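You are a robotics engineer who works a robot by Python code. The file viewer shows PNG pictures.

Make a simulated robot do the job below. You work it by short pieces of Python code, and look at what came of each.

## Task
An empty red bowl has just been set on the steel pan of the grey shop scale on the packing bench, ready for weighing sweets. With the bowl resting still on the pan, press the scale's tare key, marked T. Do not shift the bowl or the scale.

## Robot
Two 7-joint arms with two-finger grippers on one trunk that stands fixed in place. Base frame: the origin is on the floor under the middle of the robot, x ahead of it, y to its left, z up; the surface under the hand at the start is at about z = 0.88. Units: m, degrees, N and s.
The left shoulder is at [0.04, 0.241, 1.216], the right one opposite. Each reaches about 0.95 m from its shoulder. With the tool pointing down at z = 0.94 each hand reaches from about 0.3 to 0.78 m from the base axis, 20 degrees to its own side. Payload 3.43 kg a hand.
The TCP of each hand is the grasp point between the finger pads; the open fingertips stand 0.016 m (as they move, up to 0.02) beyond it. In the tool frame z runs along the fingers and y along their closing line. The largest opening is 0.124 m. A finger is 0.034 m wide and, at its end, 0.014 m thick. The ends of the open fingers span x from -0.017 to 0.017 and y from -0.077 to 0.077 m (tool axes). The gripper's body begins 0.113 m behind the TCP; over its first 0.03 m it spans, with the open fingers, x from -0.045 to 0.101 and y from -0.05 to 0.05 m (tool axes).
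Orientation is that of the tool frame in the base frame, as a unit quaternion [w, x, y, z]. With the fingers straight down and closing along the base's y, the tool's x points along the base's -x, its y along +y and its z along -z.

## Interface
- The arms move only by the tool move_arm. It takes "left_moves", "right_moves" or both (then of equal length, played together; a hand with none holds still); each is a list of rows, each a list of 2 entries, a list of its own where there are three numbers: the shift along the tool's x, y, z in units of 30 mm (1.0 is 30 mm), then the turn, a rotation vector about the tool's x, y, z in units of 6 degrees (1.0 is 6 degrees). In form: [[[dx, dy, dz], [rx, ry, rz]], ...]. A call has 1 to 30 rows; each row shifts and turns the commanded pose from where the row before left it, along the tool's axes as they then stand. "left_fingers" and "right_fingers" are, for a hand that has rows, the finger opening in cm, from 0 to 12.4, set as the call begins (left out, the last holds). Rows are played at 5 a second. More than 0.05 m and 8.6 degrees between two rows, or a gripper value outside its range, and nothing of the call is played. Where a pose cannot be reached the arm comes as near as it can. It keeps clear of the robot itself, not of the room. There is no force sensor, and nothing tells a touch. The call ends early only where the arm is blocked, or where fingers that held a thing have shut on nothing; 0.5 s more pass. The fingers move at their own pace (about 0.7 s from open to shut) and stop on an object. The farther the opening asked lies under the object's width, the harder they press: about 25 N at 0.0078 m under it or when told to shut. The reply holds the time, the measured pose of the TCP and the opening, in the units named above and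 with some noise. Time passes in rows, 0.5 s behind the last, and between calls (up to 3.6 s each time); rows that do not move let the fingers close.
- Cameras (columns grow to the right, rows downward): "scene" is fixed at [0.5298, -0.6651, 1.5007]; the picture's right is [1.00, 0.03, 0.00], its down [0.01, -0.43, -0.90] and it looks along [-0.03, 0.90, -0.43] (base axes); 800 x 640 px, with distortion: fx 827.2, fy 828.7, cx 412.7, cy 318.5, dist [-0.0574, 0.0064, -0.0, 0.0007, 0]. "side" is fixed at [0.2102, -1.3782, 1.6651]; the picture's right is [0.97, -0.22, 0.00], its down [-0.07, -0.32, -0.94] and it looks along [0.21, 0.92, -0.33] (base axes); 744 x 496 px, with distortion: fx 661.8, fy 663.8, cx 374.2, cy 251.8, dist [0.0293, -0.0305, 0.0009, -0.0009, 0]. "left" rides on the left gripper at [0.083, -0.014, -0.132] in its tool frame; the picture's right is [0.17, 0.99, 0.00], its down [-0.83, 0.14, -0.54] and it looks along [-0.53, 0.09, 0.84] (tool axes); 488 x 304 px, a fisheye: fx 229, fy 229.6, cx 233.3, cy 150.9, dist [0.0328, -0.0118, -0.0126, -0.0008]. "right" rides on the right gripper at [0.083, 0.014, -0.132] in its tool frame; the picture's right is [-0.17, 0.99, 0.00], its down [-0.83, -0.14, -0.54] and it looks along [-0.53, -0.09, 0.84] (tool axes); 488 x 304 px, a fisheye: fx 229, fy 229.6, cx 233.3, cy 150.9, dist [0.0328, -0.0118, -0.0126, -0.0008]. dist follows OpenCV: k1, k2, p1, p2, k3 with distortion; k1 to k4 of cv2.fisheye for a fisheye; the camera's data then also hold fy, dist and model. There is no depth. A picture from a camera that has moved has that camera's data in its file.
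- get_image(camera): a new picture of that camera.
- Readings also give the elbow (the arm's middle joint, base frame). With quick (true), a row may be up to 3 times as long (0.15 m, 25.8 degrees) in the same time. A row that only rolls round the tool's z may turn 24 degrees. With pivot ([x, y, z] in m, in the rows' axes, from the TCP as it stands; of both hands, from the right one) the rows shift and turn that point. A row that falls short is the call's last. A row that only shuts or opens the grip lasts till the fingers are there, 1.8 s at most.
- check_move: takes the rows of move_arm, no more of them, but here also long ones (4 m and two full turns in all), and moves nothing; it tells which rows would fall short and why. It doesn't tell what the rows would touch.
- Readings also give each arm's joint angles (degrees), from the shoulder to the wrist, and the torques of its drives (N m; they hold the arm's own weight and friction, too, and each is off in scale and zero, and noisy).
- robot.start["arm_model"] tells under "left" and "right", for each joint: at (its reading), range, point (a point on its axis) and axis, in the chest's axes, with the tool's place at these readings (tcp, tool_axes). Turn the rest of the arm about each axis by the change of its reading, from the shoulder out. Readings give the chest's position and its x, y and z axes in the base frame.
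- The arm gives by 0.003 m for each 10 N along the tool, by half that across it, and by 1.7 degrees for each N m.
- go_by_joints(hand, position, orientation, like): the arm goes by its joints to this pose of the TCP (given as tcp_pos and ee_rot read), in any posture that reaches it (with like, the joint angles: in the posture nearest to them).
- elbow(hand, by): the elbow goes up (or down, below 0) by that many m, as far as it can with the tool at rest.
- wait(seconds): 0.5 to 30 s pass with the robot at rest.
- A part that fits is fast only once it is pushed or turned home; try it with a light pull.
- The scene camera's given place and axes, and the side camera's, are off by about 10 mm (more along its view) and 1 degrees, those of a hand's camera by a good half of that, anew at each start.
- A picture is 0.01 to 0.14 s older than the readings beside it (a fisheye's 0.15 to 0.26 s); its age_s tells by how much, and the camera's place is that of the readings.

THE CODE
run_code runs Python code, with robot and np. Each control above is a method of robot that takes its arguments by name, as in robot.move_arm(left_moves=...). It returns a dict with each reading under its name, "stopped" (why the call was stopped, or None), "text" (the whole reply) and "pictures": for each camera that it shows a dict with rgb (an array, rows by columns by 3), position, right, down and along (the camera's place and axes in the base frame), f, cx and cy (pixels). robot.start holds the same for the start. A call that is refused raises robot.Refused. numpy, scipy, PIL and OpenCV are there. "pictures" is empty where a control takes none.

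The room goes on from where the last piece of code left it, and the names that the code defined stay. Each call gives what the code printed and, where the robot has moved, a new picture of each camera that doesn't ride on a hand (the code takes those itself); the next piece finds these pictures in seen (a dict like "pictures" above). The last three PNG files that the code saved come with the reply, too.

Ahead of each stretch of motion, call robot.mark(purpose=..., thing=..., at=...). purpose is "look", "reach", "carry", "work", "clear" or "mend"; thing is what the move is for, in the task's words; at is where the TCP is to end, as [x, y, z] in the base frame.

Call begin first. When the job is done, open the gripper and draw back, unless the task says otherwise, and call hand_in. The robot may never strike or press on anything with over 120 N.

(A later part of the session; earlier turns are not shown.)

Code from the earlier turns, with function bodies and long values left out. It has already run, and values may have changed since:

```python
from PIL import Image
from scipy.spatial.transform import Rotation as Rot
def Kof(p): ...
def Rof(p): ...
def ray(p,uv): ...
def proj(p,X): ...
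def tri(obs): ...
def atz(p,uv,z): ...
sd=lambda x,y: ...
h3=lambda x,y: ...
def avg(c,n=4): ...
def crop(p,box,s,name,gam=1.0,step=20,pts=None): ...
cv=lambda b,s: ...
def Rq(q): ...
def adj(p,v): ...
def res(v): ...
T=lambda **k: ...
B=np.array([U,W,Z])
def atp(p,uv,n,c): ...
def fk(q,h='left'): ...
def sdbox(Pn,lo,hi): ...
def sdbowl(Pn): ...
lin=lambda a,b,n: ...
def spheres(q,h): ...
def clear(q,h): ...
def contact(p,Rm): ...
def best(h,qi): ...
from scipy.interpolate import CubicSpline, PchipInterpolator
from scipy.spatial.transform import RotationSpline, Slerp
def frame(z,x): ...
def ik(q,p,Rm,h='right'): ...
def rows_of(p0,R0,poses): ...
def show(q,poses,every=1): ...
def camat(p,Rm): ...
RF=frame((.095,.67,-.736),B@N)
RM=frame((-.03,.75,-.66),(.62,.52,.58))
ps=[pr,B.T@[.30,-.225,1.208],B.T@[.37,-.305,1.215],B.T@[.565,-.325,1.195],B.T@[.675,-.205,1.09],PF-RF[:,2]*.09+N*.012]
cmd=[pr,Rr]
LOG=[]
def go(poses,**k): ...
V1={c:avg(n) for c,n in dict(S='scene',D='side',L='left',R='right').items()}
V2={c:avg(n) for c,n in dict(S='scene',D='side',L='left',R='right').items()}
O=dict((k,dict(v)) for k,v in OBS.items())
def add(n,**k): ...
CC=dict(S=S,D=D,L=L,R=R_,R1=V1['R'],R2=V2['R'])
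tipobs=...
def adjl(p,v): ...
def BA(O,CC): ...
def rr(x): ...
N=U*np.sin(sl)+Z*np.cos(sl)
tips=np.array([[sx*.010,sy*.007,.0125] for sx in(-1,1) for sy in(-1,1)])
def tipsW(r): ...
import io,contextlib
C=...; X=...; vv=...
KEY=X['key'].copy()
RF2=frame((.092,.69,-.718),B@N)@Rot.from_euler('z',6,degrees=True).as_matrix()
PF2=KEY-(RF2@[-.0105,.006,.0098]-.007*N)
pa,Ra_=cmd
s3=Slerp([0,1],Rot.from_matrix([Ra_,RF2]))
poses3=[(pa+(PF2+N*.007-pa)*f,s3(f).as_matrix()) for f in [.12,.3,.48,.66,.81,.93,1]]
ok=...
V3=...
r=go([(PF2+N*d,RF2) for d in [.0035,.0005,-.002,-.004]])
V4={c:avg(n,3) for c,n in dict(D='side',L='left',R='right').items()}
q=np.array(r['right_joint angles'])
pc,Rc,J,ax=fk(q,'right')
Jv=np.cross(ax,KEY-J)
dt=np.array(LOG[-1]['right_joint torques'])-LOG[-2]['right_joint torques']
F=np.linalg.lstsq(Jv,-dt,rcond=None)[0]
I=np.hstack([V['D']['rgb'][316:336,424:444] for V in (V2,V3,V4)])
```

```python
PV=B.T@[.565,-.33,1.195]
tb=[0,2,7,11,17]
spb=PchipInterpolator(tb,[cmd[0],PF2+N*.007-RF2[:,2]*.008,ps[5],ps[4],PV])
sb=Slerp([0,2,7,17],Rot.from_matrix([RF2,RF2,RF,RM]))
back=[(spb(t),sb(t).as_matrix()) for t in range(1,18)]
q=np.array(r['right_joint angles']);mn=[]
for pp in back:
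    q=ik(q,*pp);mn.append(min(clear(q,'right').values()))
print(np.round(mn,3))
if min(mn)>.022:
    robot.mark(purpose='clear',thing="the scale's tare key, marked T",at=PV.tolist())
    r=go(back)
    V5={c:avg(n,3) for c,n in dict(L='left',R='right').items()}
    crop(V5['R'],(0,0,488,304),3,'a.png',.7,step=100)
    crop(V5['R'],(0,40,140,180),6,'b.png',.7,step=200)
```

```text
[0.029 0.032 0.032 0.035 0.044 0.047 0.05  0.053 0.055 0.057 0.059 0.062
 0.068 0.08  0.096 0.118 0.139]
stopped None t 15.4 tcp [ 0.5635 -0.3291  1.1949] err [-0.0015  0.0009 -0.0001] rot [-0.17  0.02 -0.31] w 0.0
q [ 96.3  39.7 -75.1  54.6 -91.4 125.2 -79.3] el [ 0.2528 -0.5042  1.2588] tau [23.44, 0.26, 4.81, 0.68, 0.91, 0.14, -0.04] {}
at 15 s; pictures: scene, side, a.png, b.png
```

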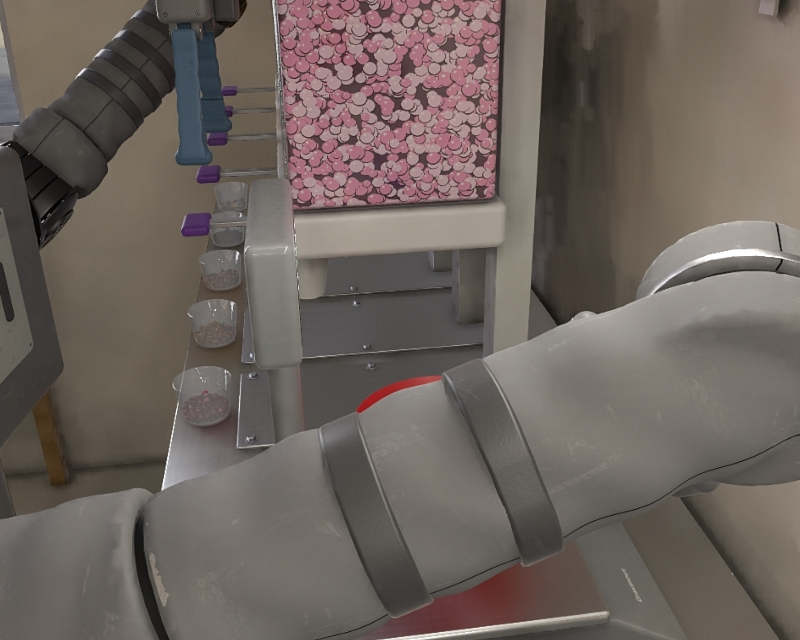

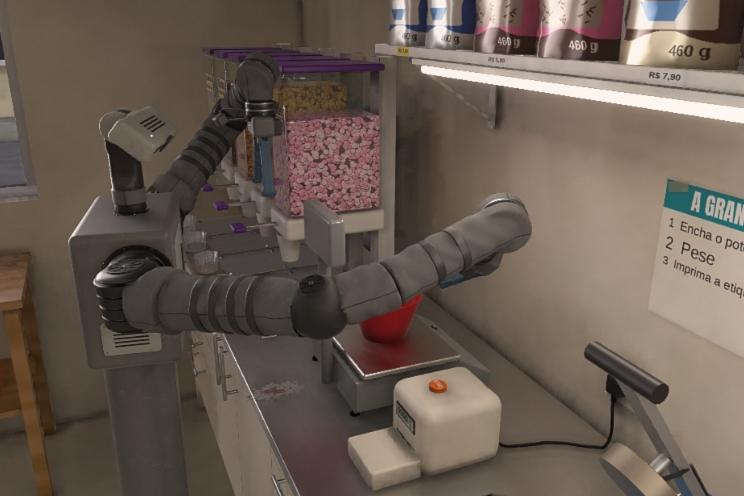

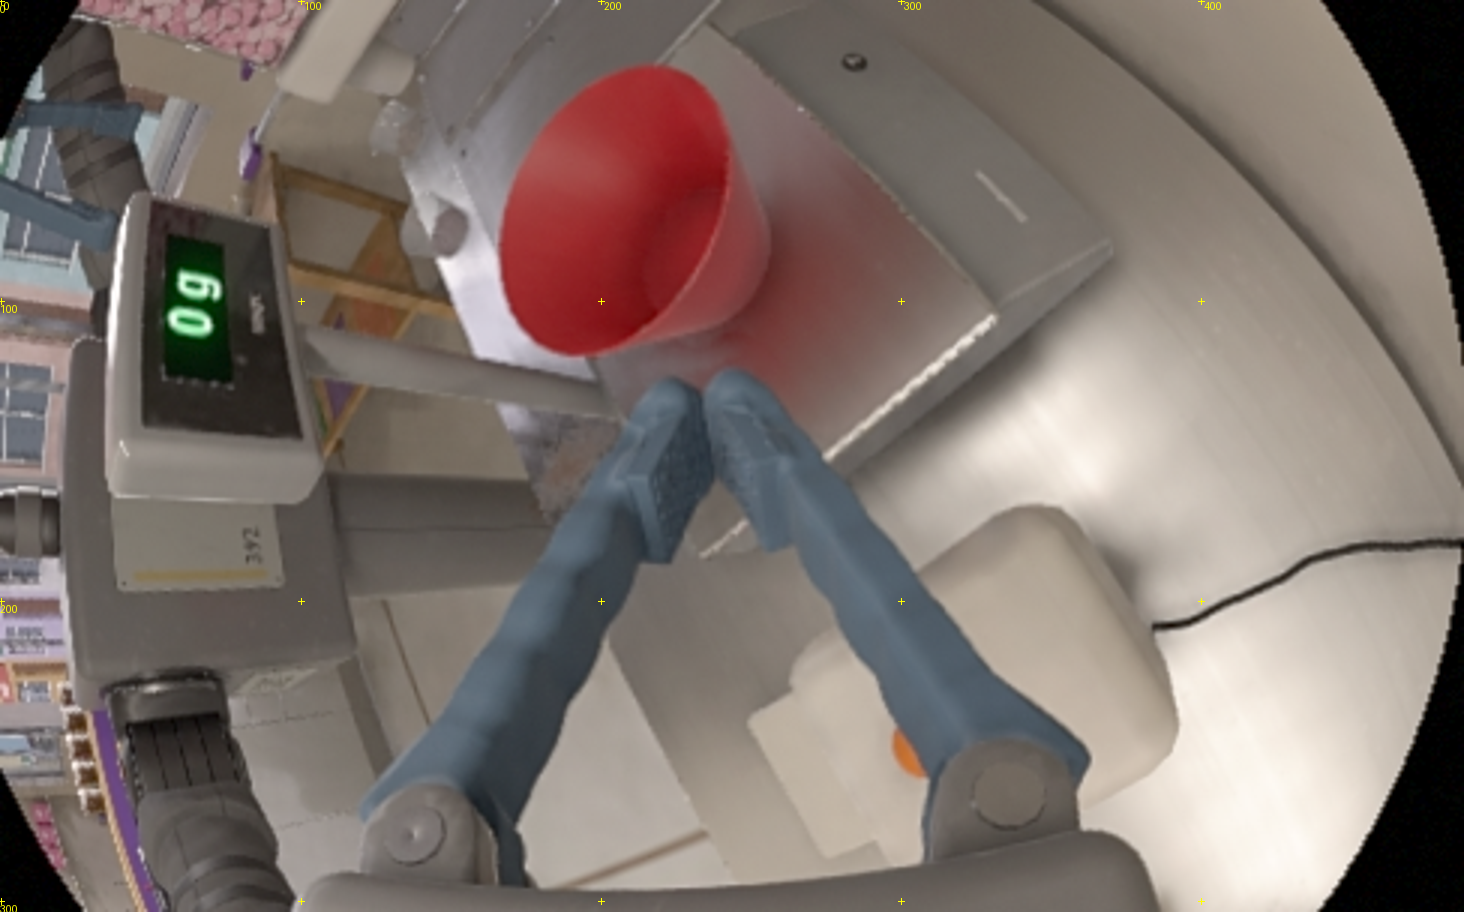

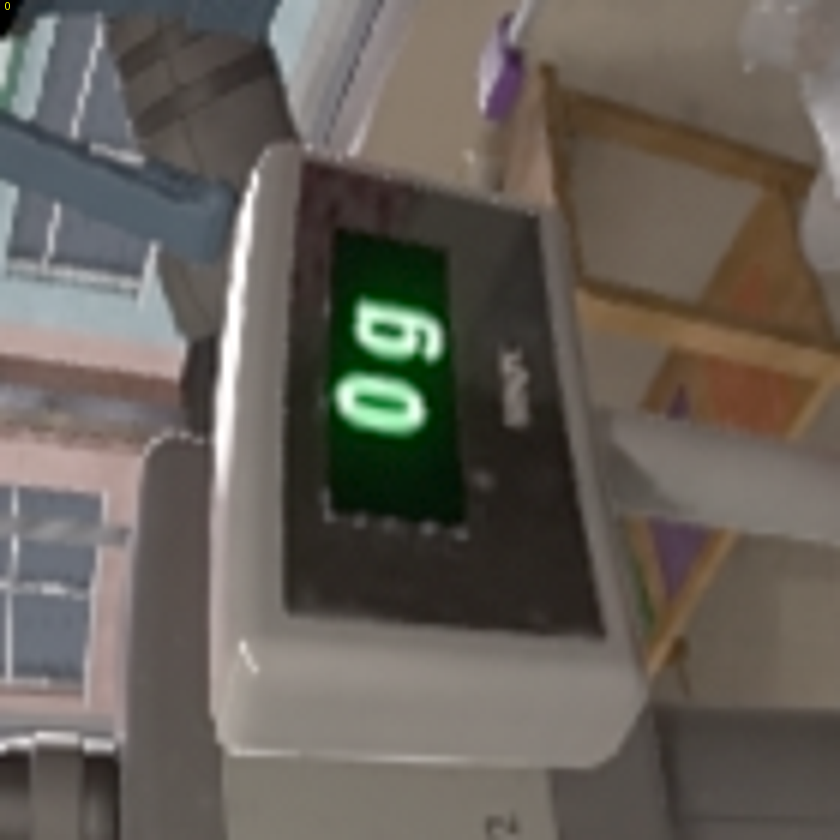

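```python
PE=B.T@[.525,-.375,1.215]
robot.mark(purpose='clear',thing="the grey shop scale",at=PE.tolist())
r=go([(PV+(PE-PV)*f,RM) for f in [.15,.37,.6,.8,.93,1]],right_fingers=12.4)
V6={c:avg(n,3) for c,n in dict(L='left',R='right').items()}
crop(V6['R'],(0,0,488,304),2.5,'a.png',.7,step=100)
I=np.hstack([V['L']['rgb'][65:205,60:205] for V in (V1,V6)]);Image.fromarray((255*(I/255.)**.7).astype(np.uint8)).resize((1450,700),Image.BICUBIC).save('b.png')
for V in (V1,V6):
    im=V['L']['rgb'][150:200,115:155].astype(int);m=(im[...,0]>2.2*im[...,1])&(im[...,0]>60);print(m.sum(),np.argwhere(m).mean(0))
```

```text
stopped None t 17.1 tcp [ 0.5248 -0.3758  1.2164] err [-0.0002 -0.0008  0.0014] rot [-0.1   0.06 -0.02] w 0.1238
q [ 98.9  46.6 -76.7  58.3 -92.1 130.7 -82.8] el [ 0.2164 -0.5348  1.2644] tau [21.84, -0.65, 5.05, 0.49, 0.92, 0.2, -0.04] {}
764 [25.3678 20.161 ]
780 [25.3987 20.291 ]
at 17 s; pictures: scene, side, a.png, b.png
```

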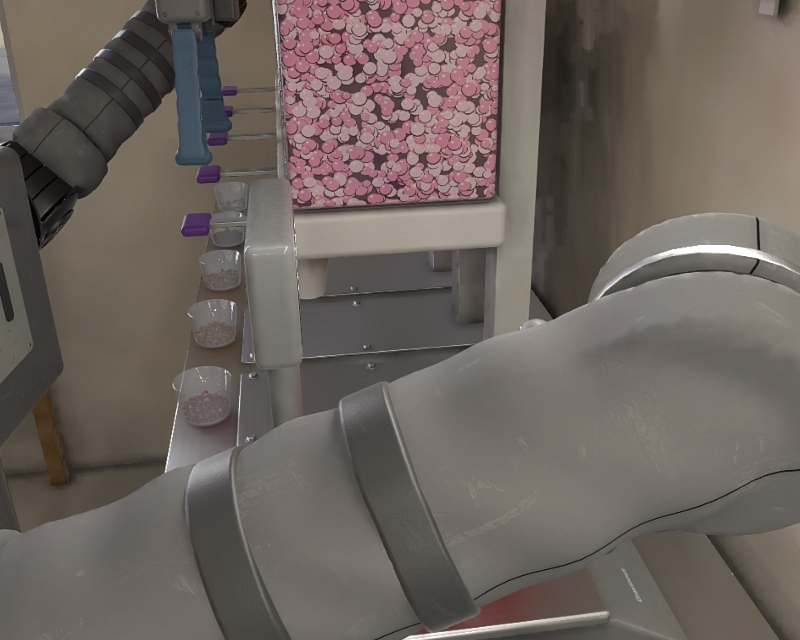

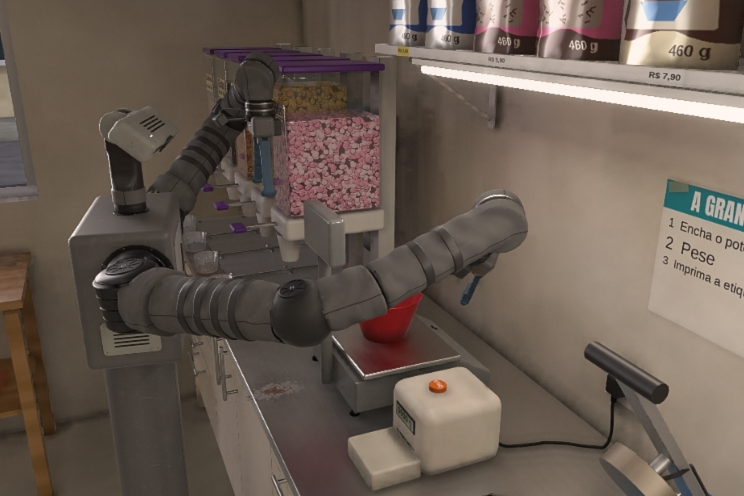

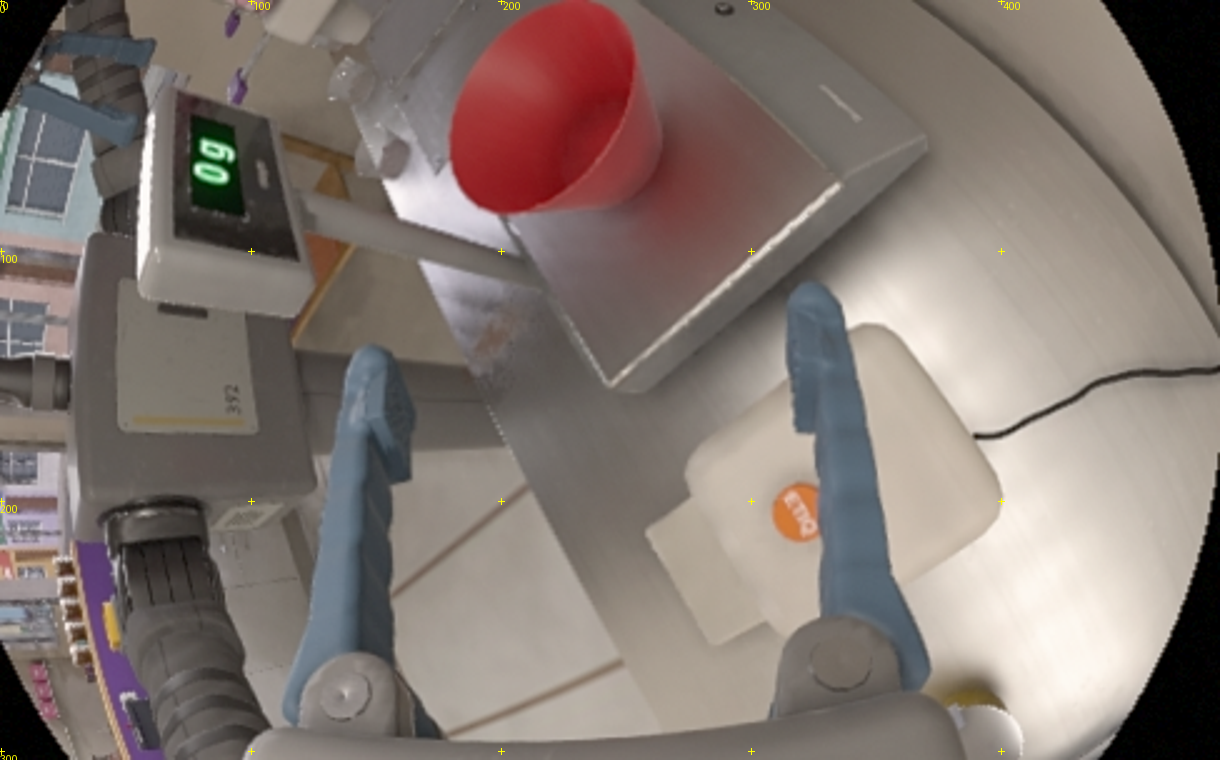

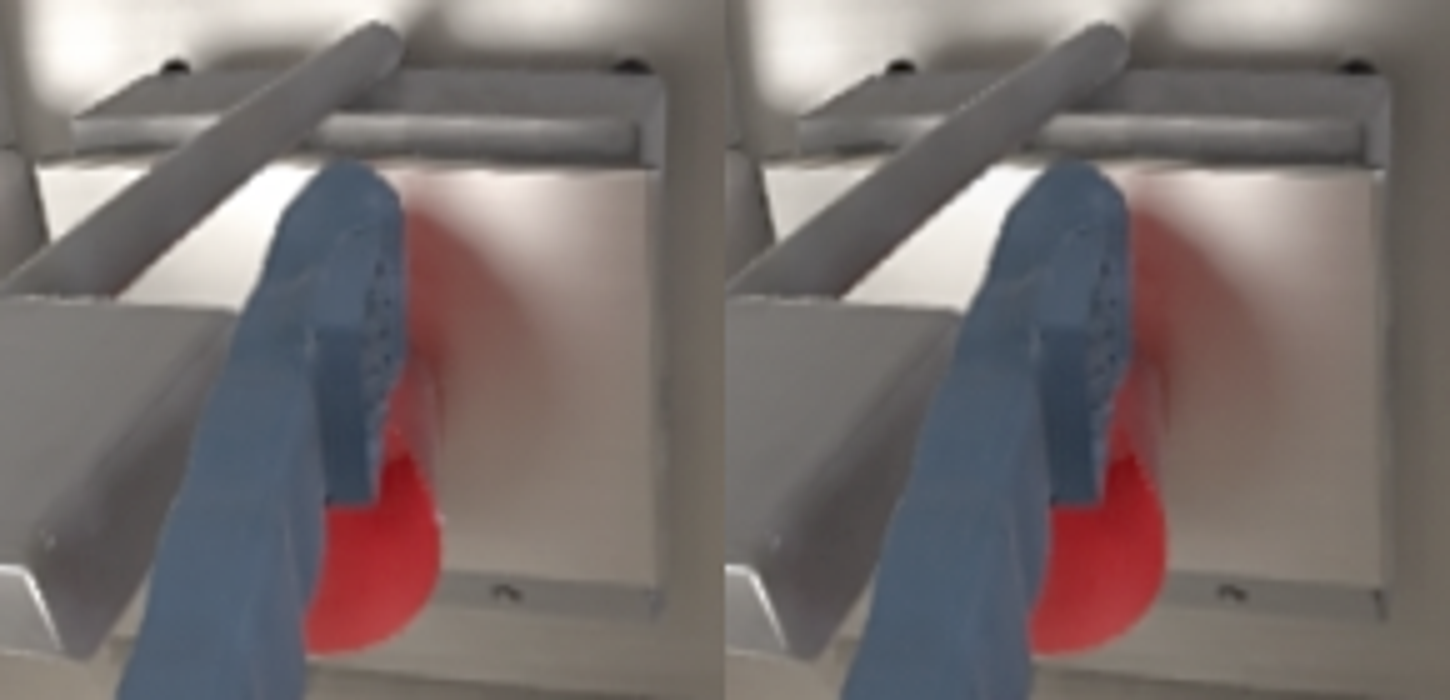

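Request:
hand_in()

```text
Handed in.
```

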